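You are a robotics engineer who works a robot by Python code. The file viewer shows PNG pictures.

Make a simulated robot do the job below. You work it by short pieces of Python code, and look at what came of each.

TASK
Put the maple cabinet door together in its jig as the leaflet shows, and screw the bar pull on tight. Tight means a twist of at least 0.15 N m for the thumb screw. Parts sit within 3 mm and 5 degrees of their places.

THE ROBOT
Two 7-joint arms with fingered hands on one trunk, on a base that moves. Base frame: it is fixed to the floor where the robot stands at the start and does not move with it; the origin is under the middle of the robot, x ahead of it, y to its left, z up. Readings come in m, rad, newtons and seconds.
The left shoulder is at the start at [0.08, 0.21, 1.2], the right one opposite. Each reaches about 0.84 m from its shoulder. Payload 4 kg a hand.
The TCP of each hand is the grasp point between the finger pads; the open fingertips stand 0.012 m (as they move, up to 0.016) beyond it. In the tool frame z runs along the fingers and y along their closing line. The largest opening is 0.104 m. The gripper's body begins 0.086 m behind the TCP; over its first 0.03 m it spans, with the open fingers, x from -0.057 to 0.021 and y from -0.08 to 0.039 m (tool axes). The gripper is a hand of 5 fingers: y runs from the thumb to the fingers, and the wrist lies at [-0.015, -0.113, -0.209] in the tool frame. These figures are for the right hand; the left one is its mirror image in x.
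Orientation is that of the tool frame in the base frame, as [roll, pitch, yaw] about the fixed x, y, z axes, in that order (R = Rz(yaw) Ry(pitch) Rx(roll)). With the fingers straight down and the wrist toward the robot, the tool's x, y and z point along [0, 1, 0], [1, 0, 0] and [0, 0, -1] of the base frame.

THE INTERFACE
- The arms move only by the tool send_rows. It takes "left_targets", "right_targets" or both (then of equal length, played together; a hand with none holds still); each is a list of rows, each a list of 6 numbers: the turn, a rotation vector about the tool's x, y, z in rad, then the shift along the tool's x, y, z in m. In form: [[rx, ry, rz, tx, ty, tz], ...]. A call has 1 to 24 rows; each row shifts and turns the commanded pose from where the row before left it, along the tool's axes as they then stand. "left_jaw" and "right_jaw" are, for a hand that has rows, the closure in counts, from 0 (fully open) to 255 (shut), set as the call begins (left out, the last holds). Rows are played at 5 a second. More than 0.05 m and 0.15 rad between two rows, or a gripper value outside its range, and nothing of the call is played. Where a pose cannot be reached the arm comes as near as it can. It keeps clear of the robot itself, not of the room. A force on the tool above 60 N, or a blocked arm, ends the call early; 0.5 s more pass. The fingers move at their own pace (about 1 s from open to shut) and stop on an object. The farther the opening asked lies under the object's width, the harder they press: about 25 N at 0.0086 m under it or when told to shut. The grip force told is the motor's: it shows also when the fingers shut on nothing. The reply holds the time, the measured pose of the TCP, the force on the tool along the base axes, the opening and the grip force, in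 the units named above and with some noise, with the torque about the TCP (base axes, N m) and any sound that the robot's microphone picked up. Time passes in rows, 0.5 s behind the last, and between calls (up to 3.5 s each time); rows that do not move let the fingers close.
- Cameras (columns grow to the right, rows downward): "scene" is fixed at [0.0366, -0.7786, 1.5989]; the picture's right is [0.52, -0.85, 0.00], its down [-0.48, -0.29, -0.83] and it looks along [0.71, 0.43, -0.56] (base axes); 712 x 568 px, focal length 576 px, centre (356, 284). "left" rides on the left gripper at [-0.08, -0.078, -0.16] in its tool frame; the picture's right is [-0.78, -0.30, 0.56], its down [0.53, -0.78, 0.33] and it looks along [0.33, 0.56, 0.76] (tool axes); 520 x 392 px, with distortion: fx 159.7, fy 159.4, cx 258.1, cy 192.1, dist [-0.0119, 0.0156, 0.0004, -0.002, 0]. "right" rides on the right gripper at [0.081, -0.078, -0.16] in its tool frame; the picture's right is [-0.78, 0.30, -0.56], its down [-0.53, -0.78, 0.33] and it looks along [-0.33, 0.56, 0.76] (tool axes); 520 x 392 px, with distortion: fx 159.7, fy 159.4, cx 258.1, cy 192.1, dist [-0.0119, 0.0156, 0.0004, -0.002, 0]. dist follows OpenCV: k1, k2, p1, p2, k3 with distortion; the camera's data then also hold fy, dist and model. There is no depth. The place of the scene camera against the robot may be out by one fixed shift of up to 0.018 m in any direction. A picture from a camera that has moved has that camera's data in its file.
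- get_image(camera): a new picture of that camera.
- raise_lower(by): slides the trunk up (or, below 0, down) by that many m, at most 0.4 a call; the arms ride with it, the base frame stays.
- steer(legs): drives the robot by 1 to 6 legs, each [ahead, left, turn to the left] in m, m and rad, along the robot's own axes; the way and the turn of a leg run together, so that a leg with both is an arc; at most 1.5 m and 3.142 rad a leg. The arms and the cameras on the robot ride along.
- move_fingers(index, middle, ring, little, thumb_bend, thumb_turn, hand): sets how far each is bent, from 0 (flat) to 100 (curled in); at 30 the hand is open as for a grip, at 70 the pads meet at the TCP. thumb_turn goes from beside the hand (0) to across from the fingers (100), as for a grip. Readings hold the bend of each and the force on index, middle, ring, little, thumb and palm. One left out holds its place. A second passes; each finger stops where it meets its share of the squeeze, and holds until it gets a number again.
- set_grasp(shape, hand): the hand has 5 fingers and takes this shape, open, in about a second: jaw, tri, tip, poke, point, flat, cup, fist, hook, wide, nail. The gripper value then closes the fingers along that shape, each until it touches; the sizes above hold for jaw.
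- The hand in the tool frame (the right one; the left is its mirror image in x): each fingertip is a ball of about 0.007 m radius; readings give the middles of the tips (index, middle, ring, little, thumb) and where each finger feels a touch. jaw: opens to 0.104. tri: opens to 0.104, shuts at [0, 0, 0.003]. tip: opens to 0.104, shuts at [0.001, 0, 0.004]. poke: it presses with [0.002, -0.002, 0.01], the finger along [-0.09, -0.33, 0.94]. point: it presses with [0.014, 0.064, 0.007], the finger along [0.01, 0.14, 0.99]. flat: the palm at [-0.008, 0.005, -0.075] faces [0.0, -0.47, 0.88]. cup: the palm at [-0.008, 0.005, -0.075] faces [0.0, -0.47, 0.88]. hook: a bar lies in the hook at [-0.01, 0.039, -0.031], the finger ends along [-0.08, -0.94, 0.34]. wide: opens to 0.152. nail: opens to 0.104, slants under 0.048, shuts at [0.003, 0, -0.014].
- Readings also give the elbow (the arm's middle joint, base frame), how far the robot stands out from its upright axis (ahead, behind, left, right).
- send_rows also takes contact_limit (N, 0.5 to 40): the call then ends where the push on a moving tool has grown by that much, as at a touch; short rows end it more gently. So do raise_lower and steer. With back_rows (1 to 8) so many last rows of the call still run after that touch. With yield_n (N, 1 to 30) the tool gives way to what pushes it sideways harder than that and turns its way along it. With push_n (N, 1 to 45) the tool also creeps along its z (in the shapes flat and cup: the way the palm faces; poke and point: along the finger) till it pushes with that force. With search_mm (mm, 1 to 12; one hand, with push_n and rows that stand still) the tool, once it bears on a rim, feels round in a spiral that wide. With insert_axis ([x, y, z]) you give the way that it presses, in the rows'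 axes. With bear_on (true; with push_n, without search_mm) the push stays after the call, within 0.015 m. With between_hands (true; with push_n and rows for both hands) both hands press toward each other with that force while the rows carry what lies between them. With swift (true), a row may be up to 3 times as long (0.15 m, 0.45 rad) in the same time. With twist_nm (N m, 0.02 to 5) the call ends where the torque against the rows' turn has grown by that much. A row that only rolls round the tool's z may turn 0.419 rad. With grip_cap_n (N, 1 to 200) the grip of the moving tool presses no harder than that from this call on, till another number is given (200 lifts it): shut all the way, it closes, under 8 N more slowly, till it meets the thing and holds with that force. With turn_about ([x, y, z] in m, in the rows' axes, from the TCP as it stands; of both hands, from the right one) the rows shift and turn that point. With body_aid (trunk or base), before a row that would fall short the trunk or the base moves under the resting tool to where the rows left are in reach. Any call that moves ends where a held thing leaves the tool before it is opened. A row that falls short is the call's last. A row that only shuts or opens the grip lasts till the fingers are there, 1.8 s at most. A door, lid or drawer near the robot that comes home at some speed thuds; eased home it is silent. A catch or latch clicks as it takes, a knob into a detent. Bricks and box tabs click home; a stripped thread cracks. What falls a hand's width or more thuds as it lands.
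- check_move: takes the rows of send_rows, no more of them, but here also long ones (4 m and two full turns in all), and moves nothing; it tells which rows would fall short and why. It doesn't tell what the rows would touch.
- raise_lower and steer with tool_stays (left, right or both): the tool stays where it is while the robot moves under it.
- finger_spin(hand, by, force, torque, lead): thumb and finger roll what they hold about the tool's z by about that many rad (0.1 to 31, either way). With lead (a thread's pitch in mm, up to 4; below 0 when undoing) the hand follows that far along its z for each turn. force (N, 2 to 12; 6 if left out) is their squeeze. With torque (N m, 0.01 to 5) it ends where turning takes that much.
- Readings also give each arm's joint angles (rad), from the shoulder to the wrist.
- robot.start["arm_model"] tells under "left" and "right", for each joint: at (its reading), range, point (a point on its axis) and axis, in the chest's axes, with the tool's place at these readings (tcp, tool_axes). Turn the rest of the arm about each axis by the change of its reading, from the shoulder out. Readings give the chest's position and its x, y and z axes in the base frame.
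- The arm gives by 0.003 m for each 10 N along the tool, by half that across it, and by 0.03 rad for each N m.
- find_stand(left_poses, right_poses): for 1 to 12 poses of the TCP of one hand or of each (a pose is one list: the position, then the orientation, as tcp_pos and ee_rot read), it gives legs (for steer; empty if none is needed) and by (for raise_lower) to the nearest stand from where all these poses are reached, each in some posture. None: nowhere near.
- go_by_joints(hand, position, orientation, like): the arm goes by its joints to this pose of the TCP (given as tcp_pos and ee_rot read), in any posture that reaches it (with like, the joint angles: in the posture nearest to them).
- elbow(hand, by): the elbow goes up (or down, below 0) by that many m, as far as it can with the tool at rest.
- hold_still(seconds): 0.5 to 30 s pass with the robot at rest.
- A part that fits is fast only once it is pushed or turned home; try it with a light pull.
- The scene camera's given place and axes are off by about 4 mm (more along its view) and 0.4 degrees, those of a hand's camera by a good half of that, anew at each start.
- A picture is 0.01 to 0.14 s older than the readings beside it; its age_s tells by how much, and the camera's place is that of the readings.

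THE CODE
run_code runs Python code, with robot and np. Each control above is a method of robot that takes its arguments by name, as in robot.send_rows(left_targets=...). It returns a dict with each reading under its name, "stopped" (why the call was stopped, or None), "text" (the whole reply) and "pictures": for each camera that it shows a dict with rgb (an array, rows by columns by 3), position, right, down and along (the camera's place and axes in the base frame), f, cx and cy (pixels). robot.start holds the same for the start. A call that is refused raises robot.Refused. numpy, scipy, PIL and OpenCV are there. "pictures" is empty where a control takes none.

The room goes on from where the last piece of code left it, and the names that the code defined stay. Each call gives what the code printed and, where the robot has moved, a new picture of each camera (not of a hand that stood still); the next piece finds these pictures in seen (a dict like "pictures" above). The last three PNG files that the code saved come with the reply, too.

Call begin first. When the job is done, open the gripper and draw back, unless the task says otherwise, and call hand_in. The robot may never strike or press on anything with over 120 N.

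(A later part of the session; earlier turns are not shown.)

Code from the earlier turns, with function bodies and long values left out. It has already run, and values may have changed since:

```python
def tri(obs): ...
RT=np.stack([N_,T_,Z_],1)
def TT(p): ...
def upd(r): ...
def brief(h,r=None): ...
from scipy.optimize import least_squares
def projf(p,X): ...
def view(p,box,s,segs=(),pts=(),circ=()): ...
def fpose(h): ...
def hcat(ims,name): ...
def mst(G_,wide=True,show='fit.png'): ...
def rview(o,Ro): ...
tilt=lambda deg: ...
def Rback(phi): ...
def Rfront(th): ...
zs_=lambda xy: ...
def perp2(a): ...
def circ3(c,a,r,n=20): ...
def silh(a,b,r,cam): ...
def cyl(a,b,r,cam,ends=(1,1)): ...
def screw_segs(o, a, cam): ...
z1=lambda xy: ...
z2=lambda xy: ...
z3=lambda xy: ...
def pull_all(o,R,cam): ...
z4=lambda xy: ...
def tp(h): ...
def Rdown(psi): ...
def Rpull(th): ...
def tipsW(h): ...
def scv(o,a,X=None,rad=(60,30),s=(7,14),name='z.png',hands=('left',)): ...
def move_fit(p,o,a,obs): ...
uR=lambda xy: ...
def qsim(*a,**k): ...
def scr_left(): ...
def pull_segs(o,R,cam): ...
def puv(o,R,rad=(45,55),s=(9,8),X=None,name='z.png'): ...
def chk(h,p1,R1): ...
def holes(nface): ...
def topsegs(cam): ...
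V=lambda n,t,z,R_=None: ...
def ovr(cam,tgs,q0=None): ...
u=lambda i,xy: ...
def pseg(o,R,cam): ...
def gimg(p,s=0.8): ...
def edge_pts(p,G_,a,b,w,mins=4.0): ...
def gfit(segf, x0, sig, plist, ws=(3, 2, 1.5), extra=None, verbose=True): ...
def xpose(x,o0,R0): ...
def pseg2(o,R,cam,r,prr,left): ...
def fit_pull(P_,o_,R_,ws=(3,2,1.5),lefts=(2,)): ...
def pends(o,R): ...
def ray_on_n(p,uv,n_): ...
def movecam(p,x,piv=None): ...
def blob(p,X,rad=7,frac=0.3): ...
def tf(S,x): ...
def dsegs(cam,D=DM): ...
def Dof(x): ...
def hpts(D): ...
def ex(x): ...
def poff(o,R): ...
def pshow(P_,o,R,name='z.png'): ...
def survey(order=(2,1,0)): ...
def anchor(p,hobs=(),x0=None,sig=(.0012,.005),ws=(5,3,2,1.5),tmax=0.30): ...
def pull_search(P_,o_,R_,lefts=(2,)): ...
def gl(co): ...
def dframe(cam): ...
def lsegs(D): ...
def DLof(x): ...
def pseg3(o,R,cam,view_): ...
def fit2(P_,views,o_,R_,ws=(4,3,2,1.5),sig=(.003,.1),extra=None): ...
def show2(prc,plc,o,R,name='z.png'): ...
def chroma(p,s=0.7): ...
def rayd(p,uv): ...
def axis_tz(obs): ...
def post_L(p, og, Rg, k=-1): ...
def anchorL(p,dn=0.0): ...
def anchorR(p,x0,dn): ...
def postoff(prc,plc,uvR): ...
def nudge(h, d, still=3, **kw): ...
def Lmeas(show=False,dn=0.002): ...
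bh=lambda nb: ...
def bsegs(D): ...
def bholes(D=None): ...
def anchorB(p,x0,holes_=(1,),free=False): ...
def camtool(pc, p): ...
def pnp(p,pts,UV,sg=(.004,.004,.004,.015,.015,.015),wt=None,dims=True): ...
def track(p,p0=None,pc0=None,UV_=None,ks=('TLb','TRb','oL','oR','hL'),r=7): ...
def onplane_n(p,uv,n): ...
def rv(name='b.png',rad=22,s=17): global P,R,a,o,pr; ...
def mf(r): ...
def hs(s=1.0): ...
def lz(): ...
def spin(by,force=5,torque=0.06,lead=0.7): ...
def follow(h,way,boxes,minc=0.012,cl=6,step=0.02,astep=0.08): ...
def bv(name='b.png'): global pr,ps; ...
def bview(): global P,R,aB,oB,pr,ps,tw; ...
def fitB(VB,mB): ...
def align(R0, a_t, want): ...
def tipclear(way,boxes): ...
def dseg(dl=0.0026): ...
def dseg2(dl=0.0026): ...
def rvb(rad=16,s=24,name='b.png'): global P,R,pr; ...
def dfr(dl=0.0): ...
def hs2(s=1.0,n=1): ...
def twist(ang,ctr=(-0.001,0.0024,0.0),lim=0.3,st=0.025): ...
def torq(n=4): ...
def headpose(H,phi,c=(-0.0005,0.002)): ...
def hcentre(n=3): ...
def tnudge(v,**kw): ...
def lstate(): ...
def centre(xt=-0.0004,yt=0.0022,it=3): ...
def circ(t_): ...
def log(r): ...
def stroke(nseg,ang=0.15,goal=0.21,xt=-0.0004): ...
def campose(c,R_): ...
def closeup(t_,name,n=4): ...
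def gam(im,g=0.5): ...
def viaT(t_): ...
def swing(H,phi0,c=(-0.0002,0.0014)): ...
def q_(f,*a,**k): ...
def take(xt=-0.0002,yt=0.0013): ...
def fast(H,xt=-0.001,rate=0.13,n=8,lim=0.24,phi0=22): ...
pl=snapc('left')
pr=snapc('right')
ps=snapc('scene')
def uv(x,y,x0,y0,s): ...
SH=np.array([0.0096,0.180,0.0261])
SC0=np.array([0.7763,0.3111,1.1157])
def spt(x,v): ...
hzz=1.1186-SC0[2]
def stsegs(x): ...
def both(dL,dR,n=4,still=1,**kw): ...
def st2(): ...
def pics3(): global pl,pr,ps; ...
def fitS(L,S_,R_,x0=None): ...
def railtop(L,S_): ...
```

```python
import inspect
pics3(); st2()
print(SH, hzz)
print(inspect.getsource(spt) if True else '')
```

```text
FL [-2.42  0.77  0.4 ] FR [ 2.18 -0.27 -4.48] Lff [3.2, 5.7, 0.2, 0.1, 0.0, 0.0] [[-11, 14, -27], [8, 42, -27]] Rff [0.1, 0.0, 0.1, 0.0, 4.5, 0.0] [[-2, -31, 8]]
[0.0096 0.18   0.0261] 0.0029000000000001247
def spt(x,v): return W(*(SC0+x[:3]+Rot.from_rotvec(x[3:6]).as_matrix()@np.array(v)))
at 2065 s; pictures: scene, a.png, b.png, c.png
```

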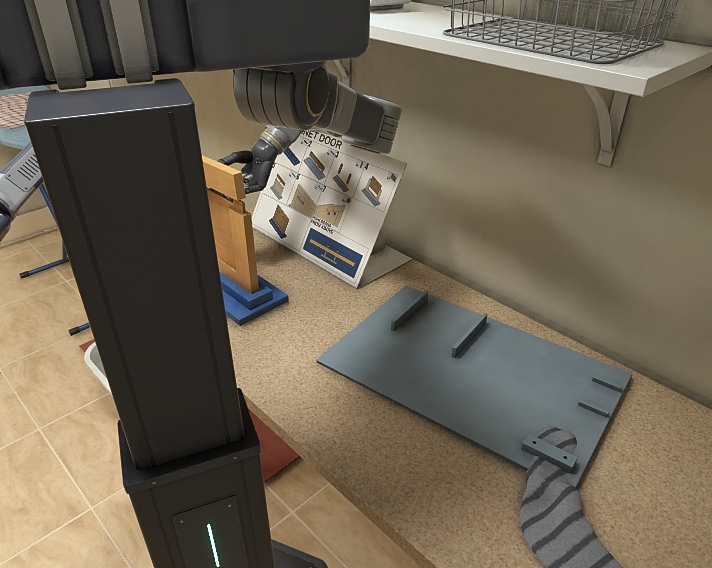

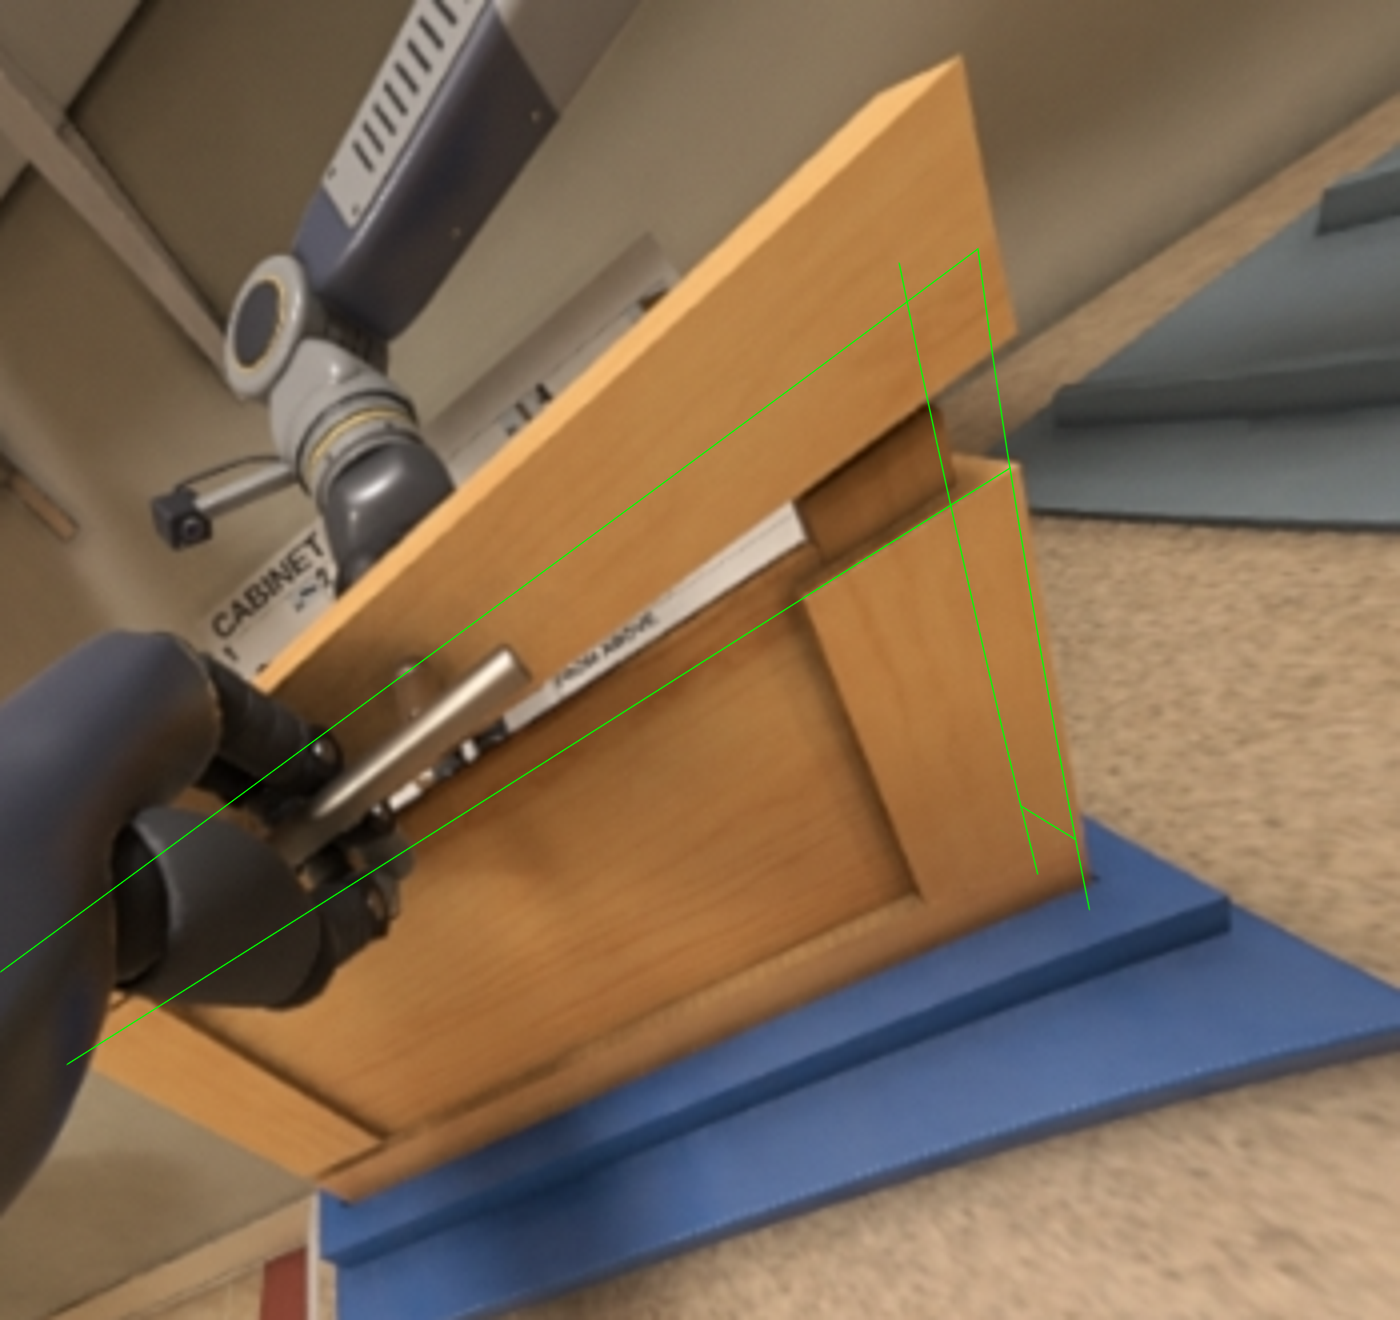

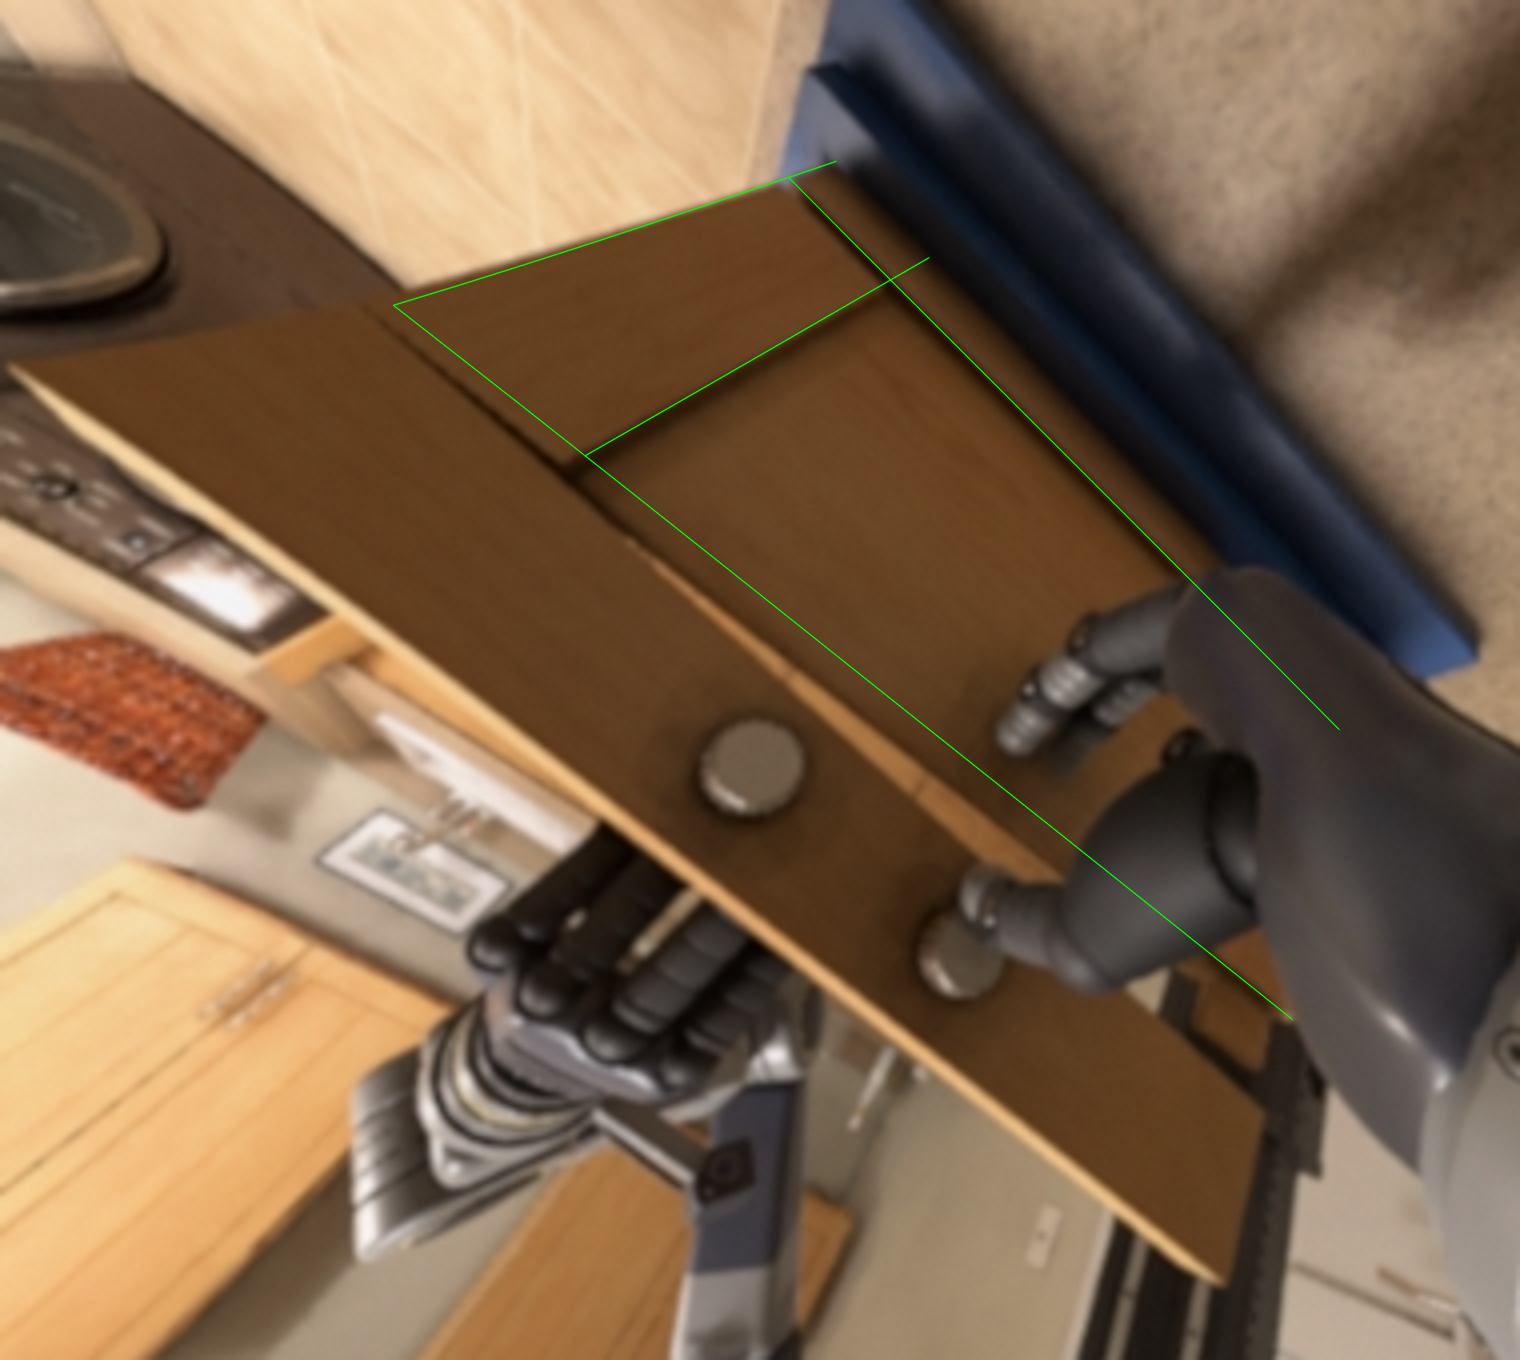

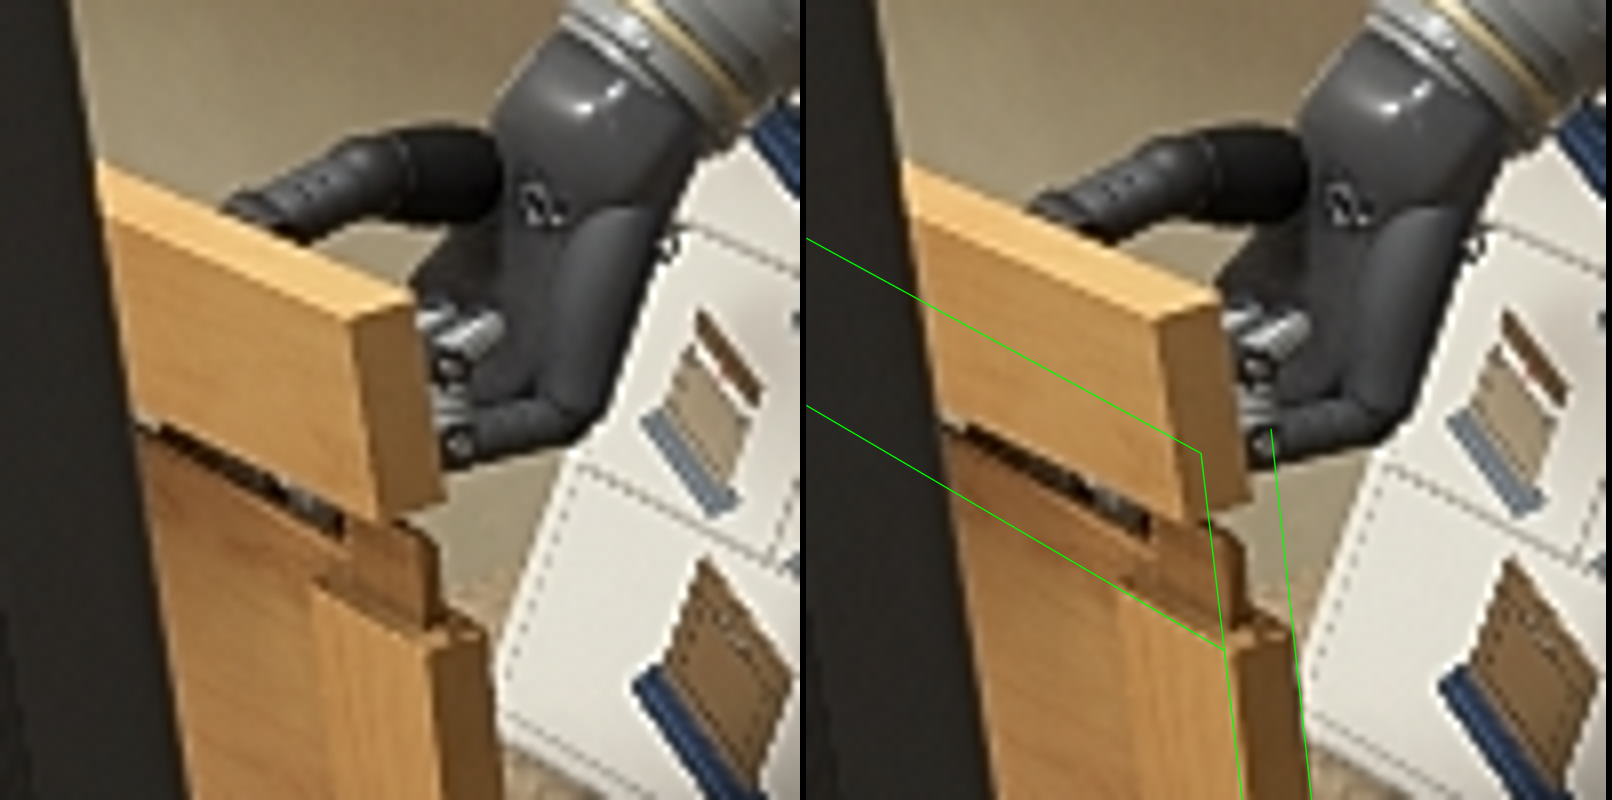

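```python
xs=fitS({'FT':(961,55),'FB':(1017,330),'BT':(876,95)},{'FT':(348,321),'FB':(383,523),'BT':(412,298),'BB':(445,500)},{'LBB':(358,303),'LBT':(12,367),'BT':(1224,1284),'BB':(1266,1114),'B':(754,766),'A':(962,955)})
railtop({'F':(1020,463),'B':(952,452)},{'F':(432,650),'B':(487,628)})
print(SC0)
for h in('left','right'):
    p,R=fpose(h); print(h,np.round(TT(p),4),np.round((RT.T@R).T,3).tolist())
r=upd(robot.hold_still(seconds=0.6)); print(r['text'])
```

```text
[-1.   1.6 21.1] [-4.3 -0.8 -1.7] max res 1.4
   left bottom [0.781  0.4902 1.0974]
   right bottom [0.7703 0.1314 1.1242]
   A [0.7937 0.2743 1.1429]
   bar [0.7337 0.3141 1.1391]
   rail top outer edge mid [0.7769 0.1287 1.0893]
[0.7763 0.3111 1.1157]
left [0.7382 0.3216 1.1078] [[0.029, 1.0, -0.006], [0.91, -0.024, 0.415], [0.414, -0.017, -0.91]]
right [0.807  0.2851 1.102 ] [[0.011, 0.99, 0.142], [0.002, 0.142, -0.99], [-1.0, 0.011, -0.0]]
time: 2066.1
left_tcp_pos: [0.7961, 0.1212, 1.1076]
left_ee_rot: [2.714, 0.006, 1.282]
left_ft_force: [-2.9, 1.4, -0.2]
left_mean force: [-2.45, 1.46, 0.56]
left_torque: [-0.1, -0.17, 0.1]
left_opening: 0.0
left_grasp_force: 10.4
left_shape: tri
left_bend: [70.0, 71.0, 100.0, 100.0, 73.0, 100.0]
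left_finger forces: [3.1, 5.6, 0.1, 0.0, 0.0, 0.0]
left_fingertips: [[-0.0098, 0.005, 0.0043], [0.0085, 0.0032, 0.0012], [0.0252, -0.0043, -0.0639], [0.0371, -0.0046, -0.0697], [-0.0012, -0.0031, 0.0007]]
left_touch: [[-0.0109, 0.0143, -0.0272], [0.0087, 0.0418, -0.0266], -, -, -]
left_joint angles: [0.278, 0.646, -0.883, 1.436, 1.145, -0.958, -0.707]
left_elbow: [0.3412, 0.1125, 1.1536]
right_tcp_pos: [0.8531, 0.0683, 1.1017]
right_ee_rot: [-1.571, -0.142, 1.3]
right_ft_force: [1.8, -1.3, -3.9]
right_mean force: [2.05, -0.85, -4.45]
right_torque: [0.04, -0.01, 0.02]
right_opening: 0.036
right_grasp_force: 0.0
right_shape: tri
right_bend: [57.0, 56.0, 95.0, 96.0, 56.0, 100.0]
right_finger forces: [0.0, 0.0, 0.1, 0.0, 4.4, 0.1]
right_fingertips: [[0.0084, 0.0239, 0.0041], [-0.0098, 0.0245, 0.0045], [-0.0246, -0.0063, -0.0553], [-0.0372, -0.0081, -0.0621], [-0.0004, -0.025, 0.0037]]
right_touch: [-, -, -, -, [-0.0009, -0.0311, 0.0086]]
right_joint angles: [0.803, 1.124, -1.473, 0.866, 2.077, -1.574, 1.121]
right_elbow: [0.9058, -0.2825, 1.2728]
trunk travel left (down, up): [-0.777, 0.063]
robot x, y, heading: [0.4149, -0.24, 0.94]
stands out: [0.595, 0.27, 0.341, 0.491]
chest position: [0.4234, -0.2371, 1.4006]
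chest axes: [[0.5898, 0.8076, -0.0034], [-0.8076, 0.5898, 0.0008], [0.0027, 0.0022, 1.0]]
at 2066 s; pictures: scene
```

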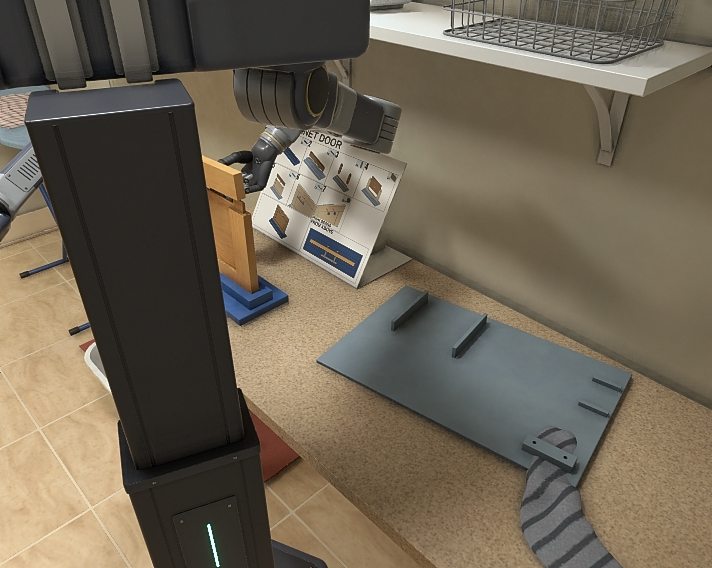

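```python
for i in range(2):
    both([0.0011,-0.0006,0],[0.0022,-0.0006,0],n=4,still=1); st2()
pics3()
```

```text
FL [-2.09  0.35  0.1 ] FR [ 1.34  0.38 -4.5 ] Lff [3.5, 5.3, 0.2, 0.0, 0.1, 0.1] [[-12, 14, -28], [8, 42, -28]] Rff [0.0, 0.0, 0.0, 0.0, 4.1, 0.0] [[-1, -31, 8]]
  FL [-1.41  0.04 -0.81] FR [ 1.28  0.71 -3.36] Lff [2.9, 4.6, 0.2, 0.0, 0.1, 0.0] [[-12, 14, -27], [8, 43, -27]] Rff [0.0, 0.1, 0.0, 0.0, 3.6, 0.0] [[-1, -31, 9]]
at 2070 s; pictures: scene, right, left, a.png, b.png, c.png
```

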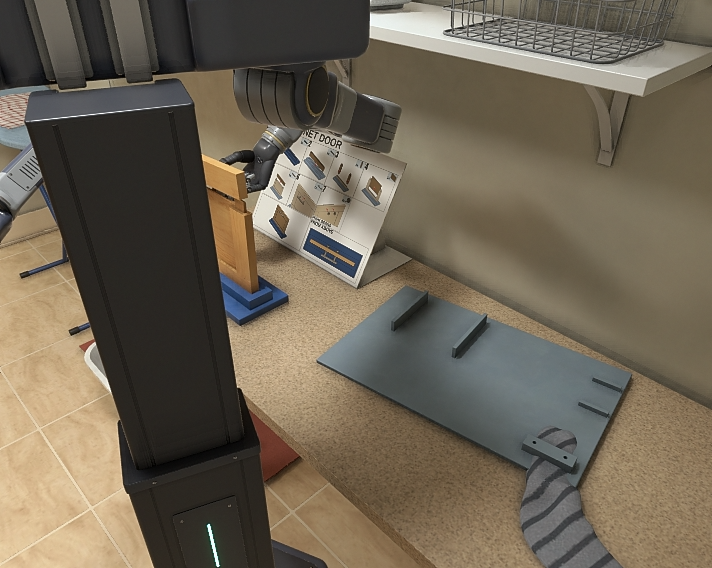

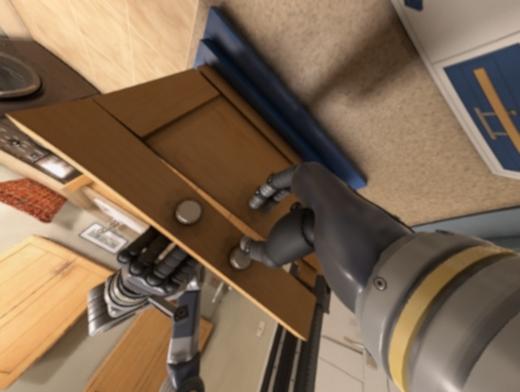

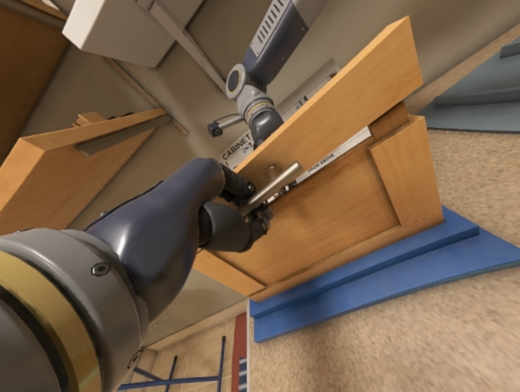

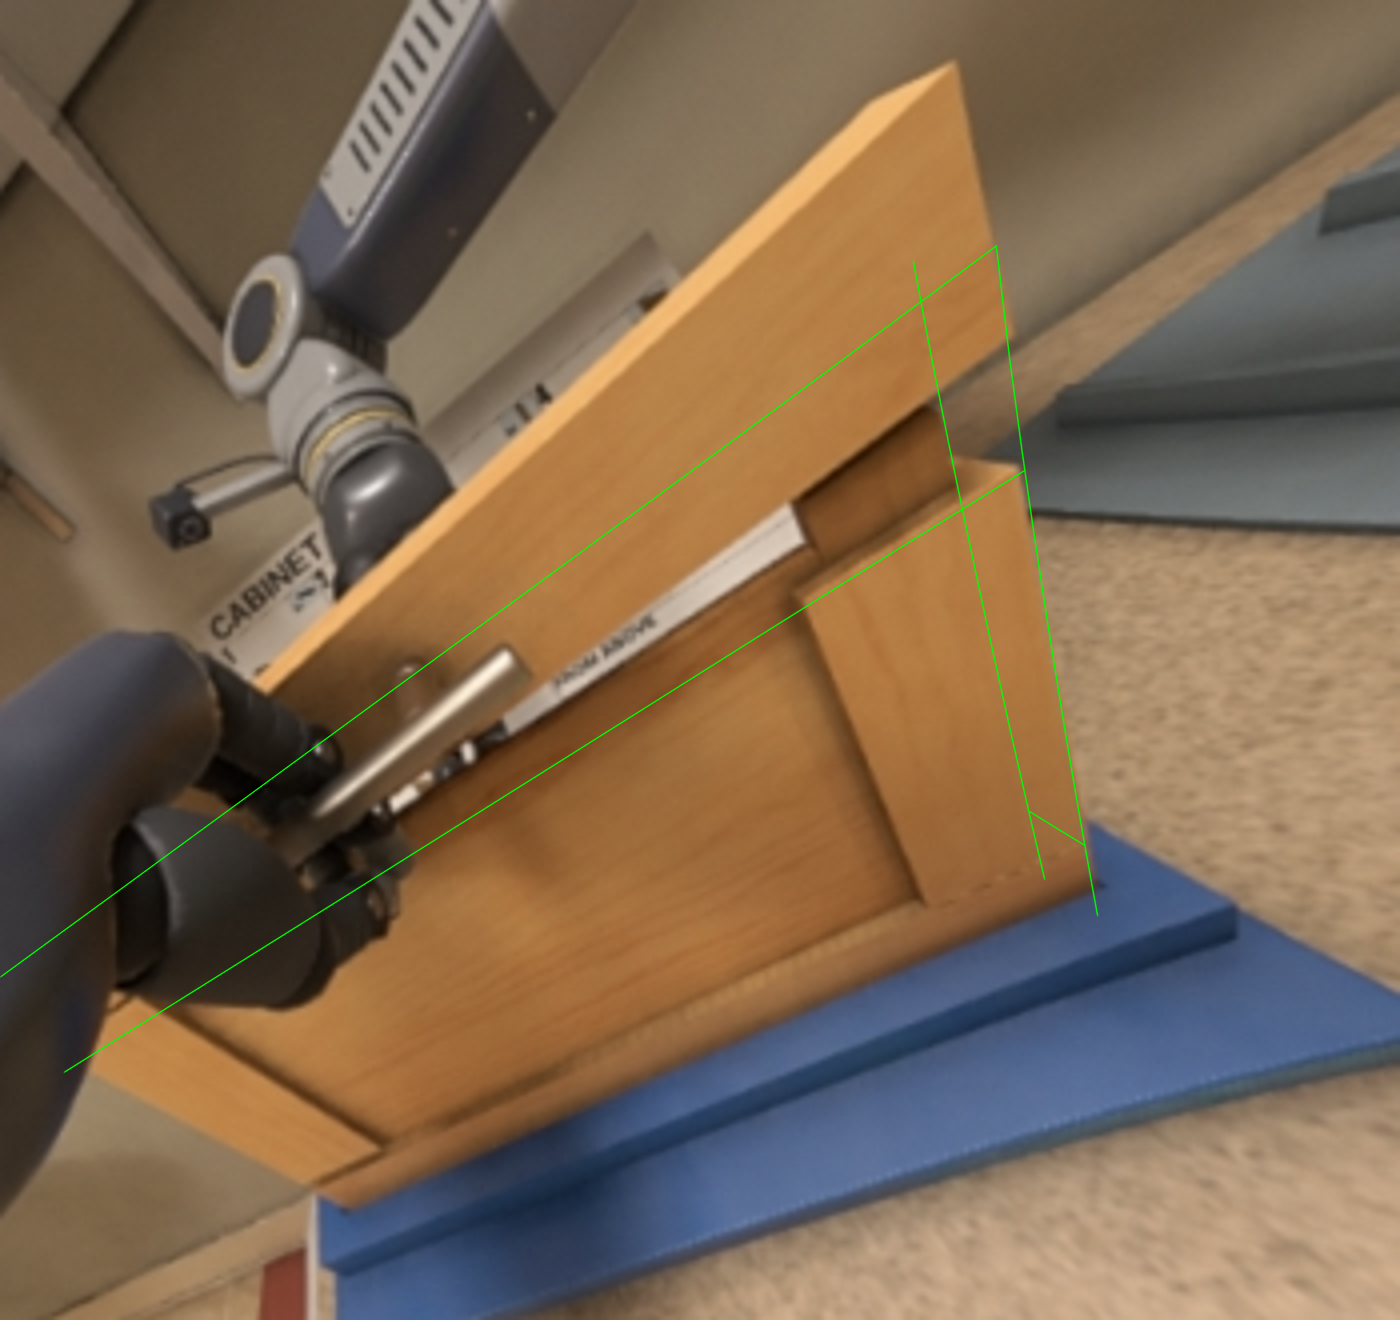

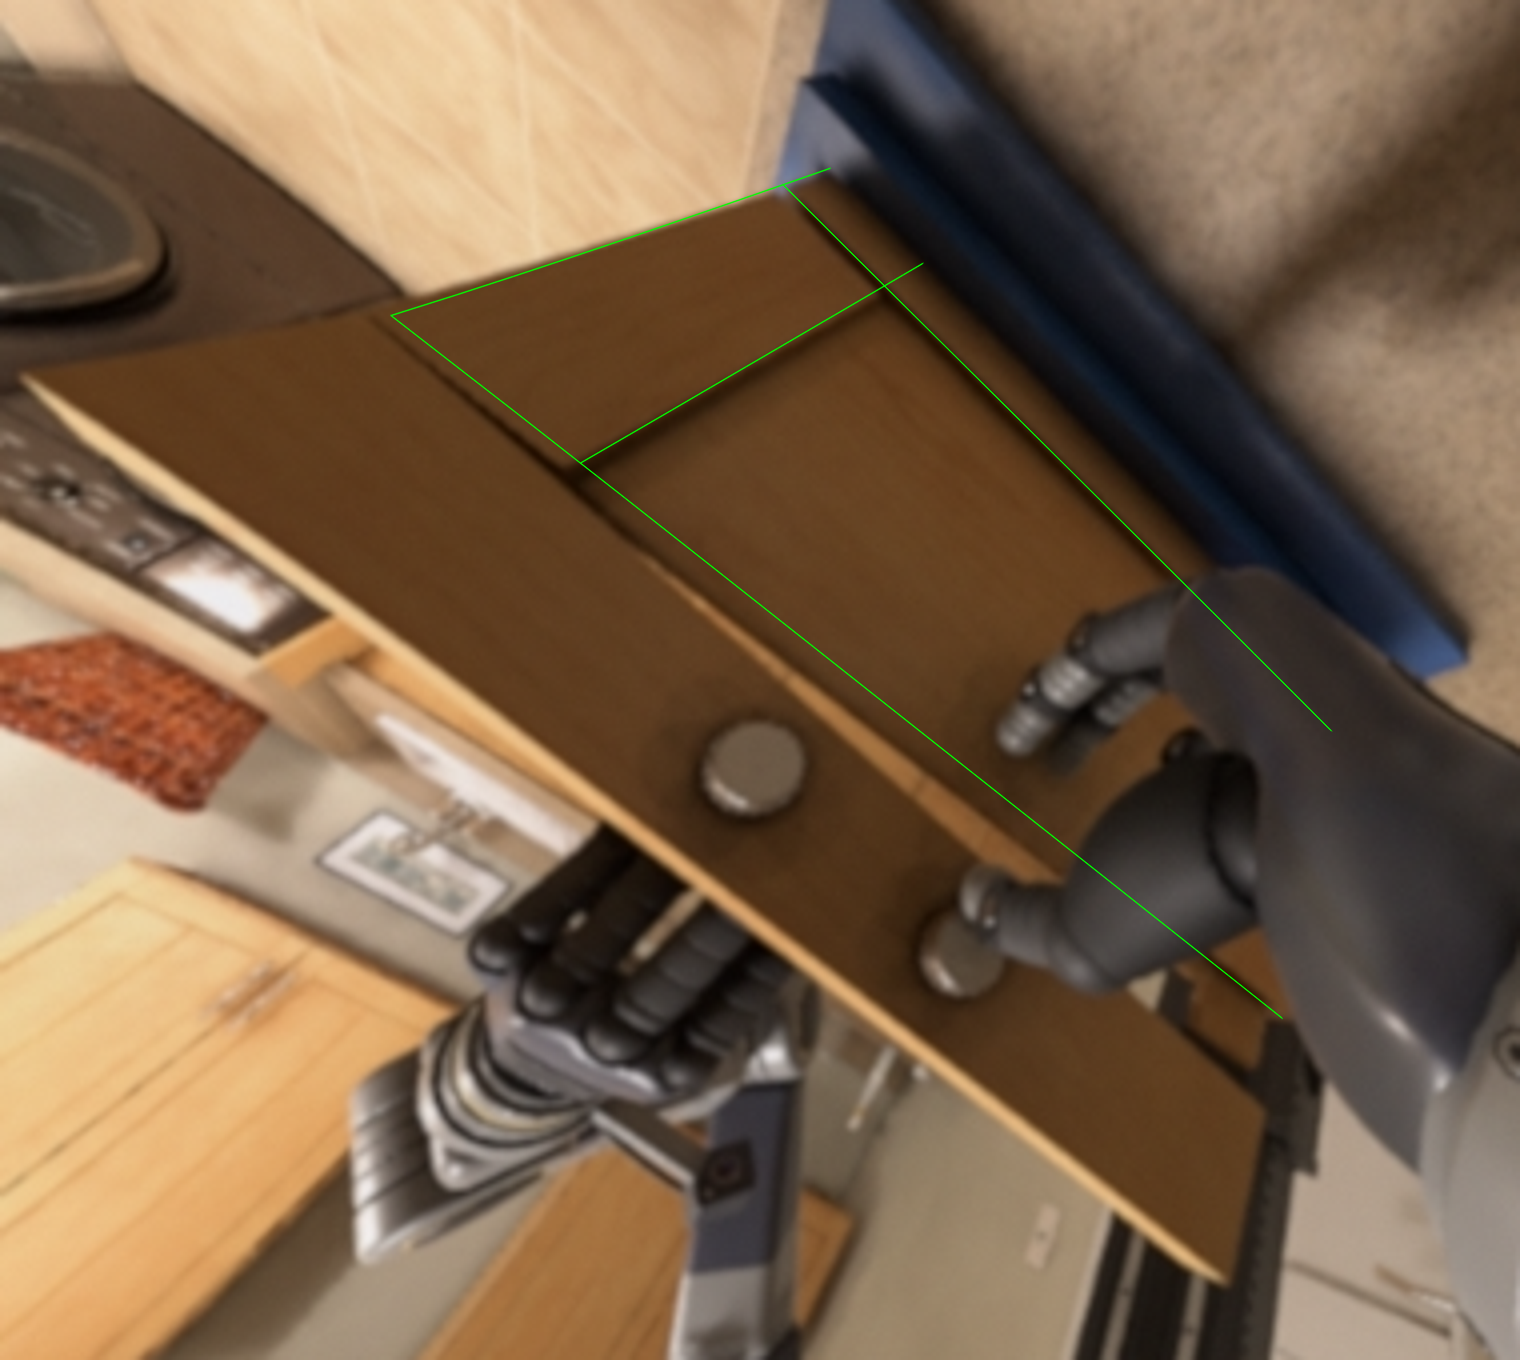

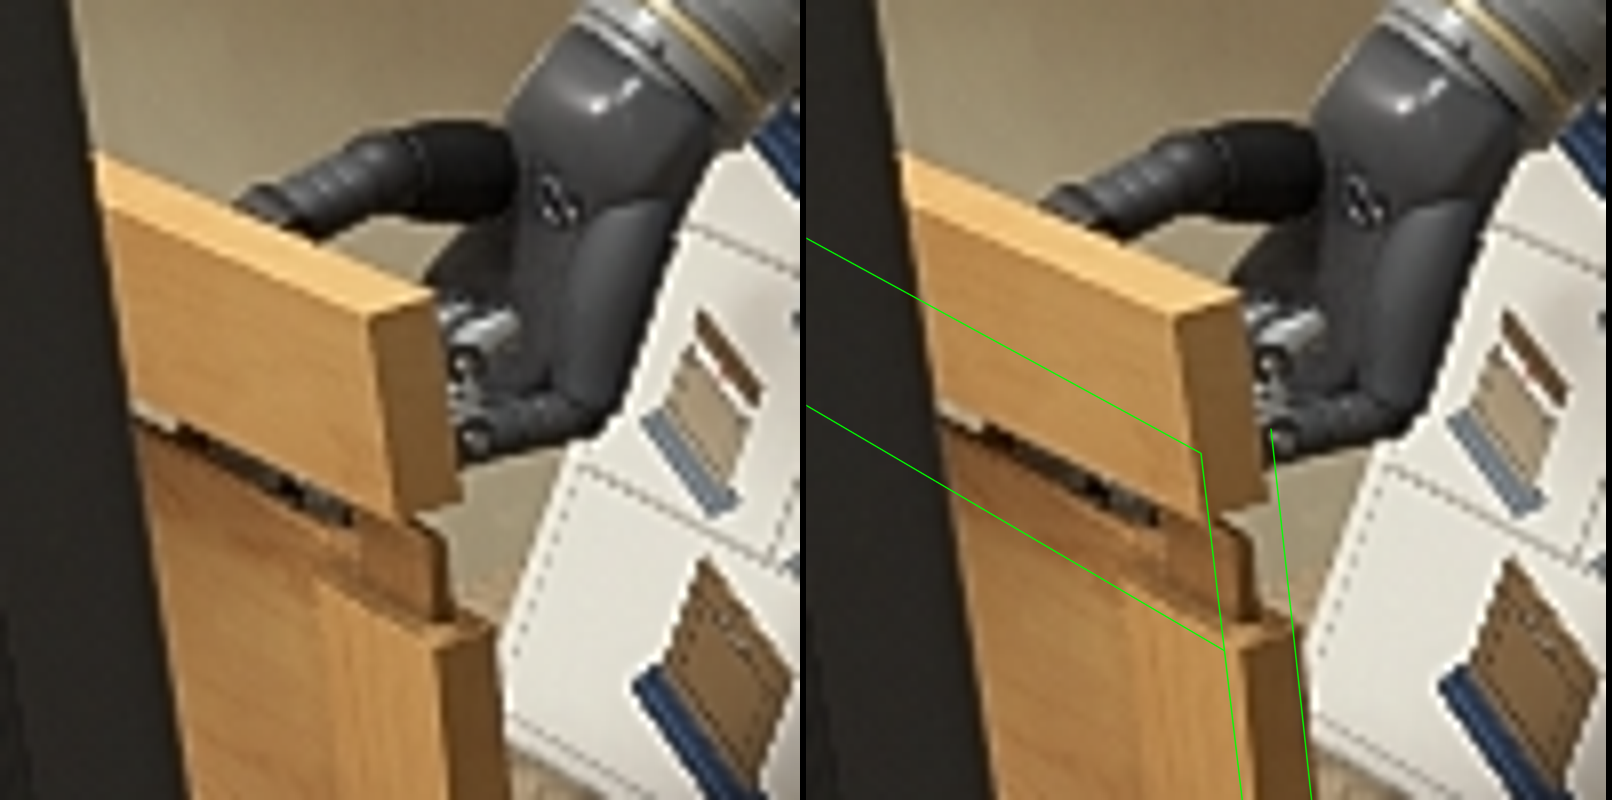

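```python
xs=fitS({'FT':(956,62),'FB':(1013,338),'BT':(871,101)},{'FT':(367,317),'FB':(401,521),'BT':(430,294),'BB':(462,498)},{'LBB':(368,313),'LBT':(21,378),'BT':(1226,1284),'BB':(1268,1114),'B':(755,768),'A':(962,955)})
railtop({'F':(1020,466),'B':(953,456)},{'F':(440,647),'B':(496,624)})
hcat([view(ps,(225,175,265,235),16),view(pl,(360,70,440,150),12)],'a.png')
```

```text
[ 1.8  1.4 20.3] [-4.3 -0.4 -0.9] max res 1.1
   left bottom [0.7813 0.49   1.0964]
   right bottom [0.7753 0.1311 1.1235]
   A [0.797  0.2744 1.1419]
   bar [0.7365 0.3134 1.1386]
   rail top outer edge mid [0.7798 0.1293 1.089 ]
at 2070 s; pictures: a.png
```

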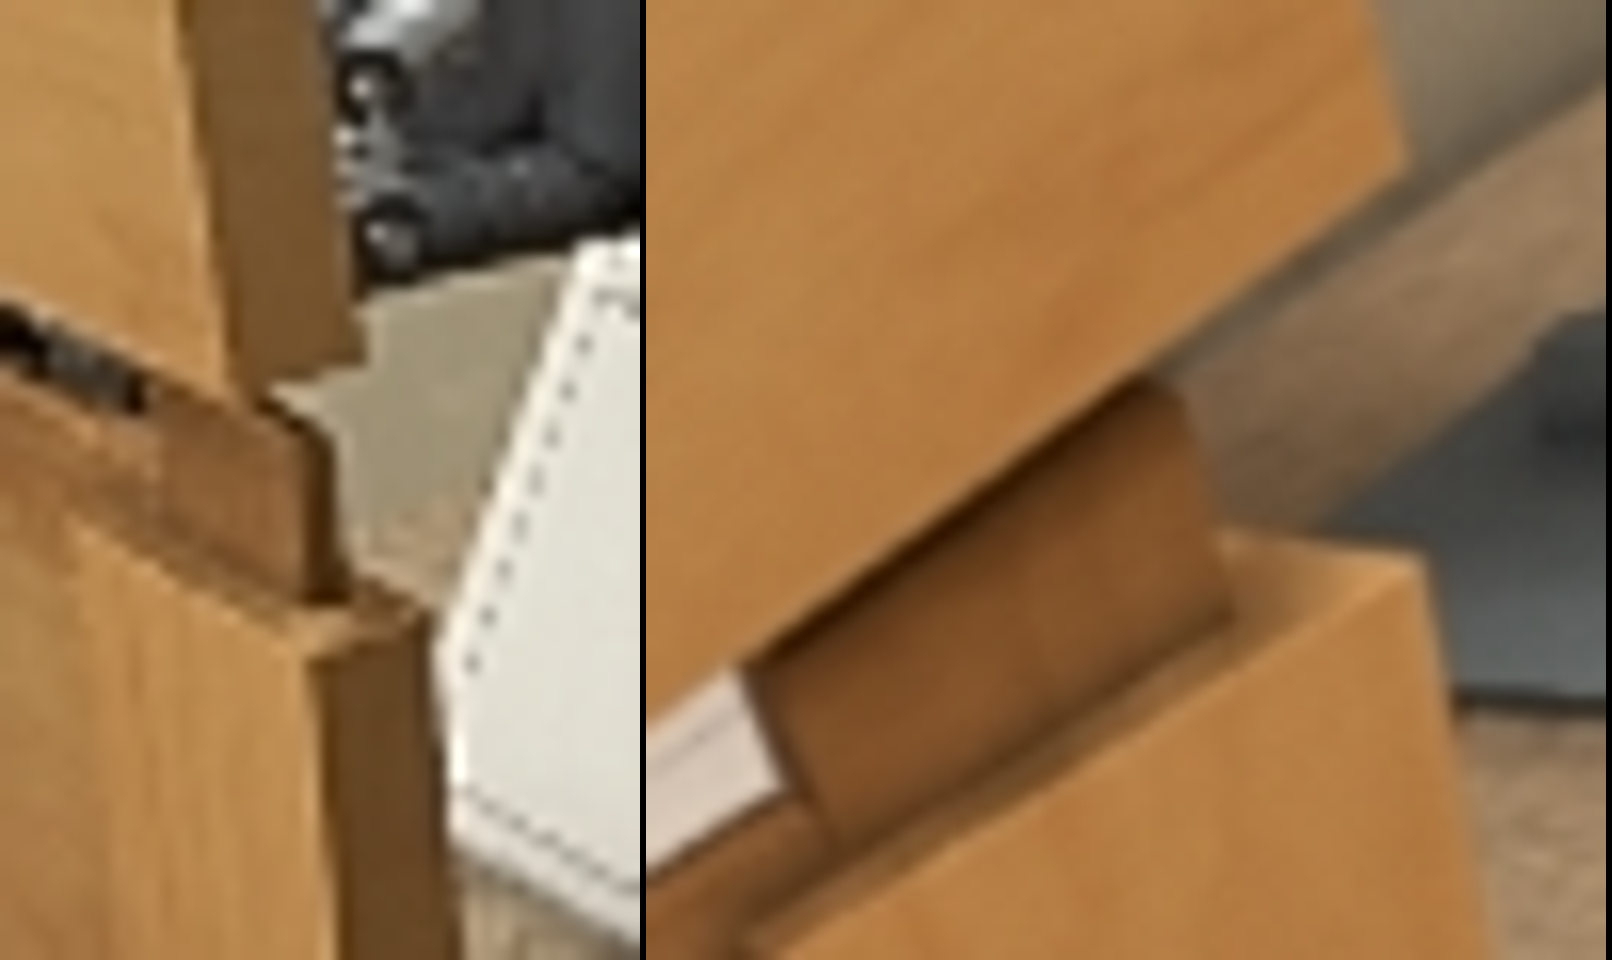

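```python
for i in range(2):
    both([-0.0008,0,0],[0.0003,0,0],n=3,still=1); st2()
pics3()
hcat([view(ps,(215,165,275,235),12),view(pl,(360,10,440,150),7)],'c.png')
```

```text
FL [-1.58  0.04 -0.89] FR [ 0.91  0.37 -3.11] Lff [3.0, 4.3, 0.2, 0.0, 0.1, 0.0] [[-12, 14, -28], [7, 42, -27]] Rff [0.0, 0.1, 0.0, 0.1, 3.1, 0.0] [[-1, -29, 9]]
  FL [-0.97  0.01 -0.86] FR [ 0.78  0.79 -3.48] Lff [3.1, 4.3, 0.2, 0.1, 0.0, 0.0] [[-11, 14, -27], [8, 42, -26]] Rff [0.0, 0.0, 0.0, 0.1, 3.0, 0.0] [[-2, -29, 10]]
at 2073 s; pictures: scene, a.png, b.png, c.png
```

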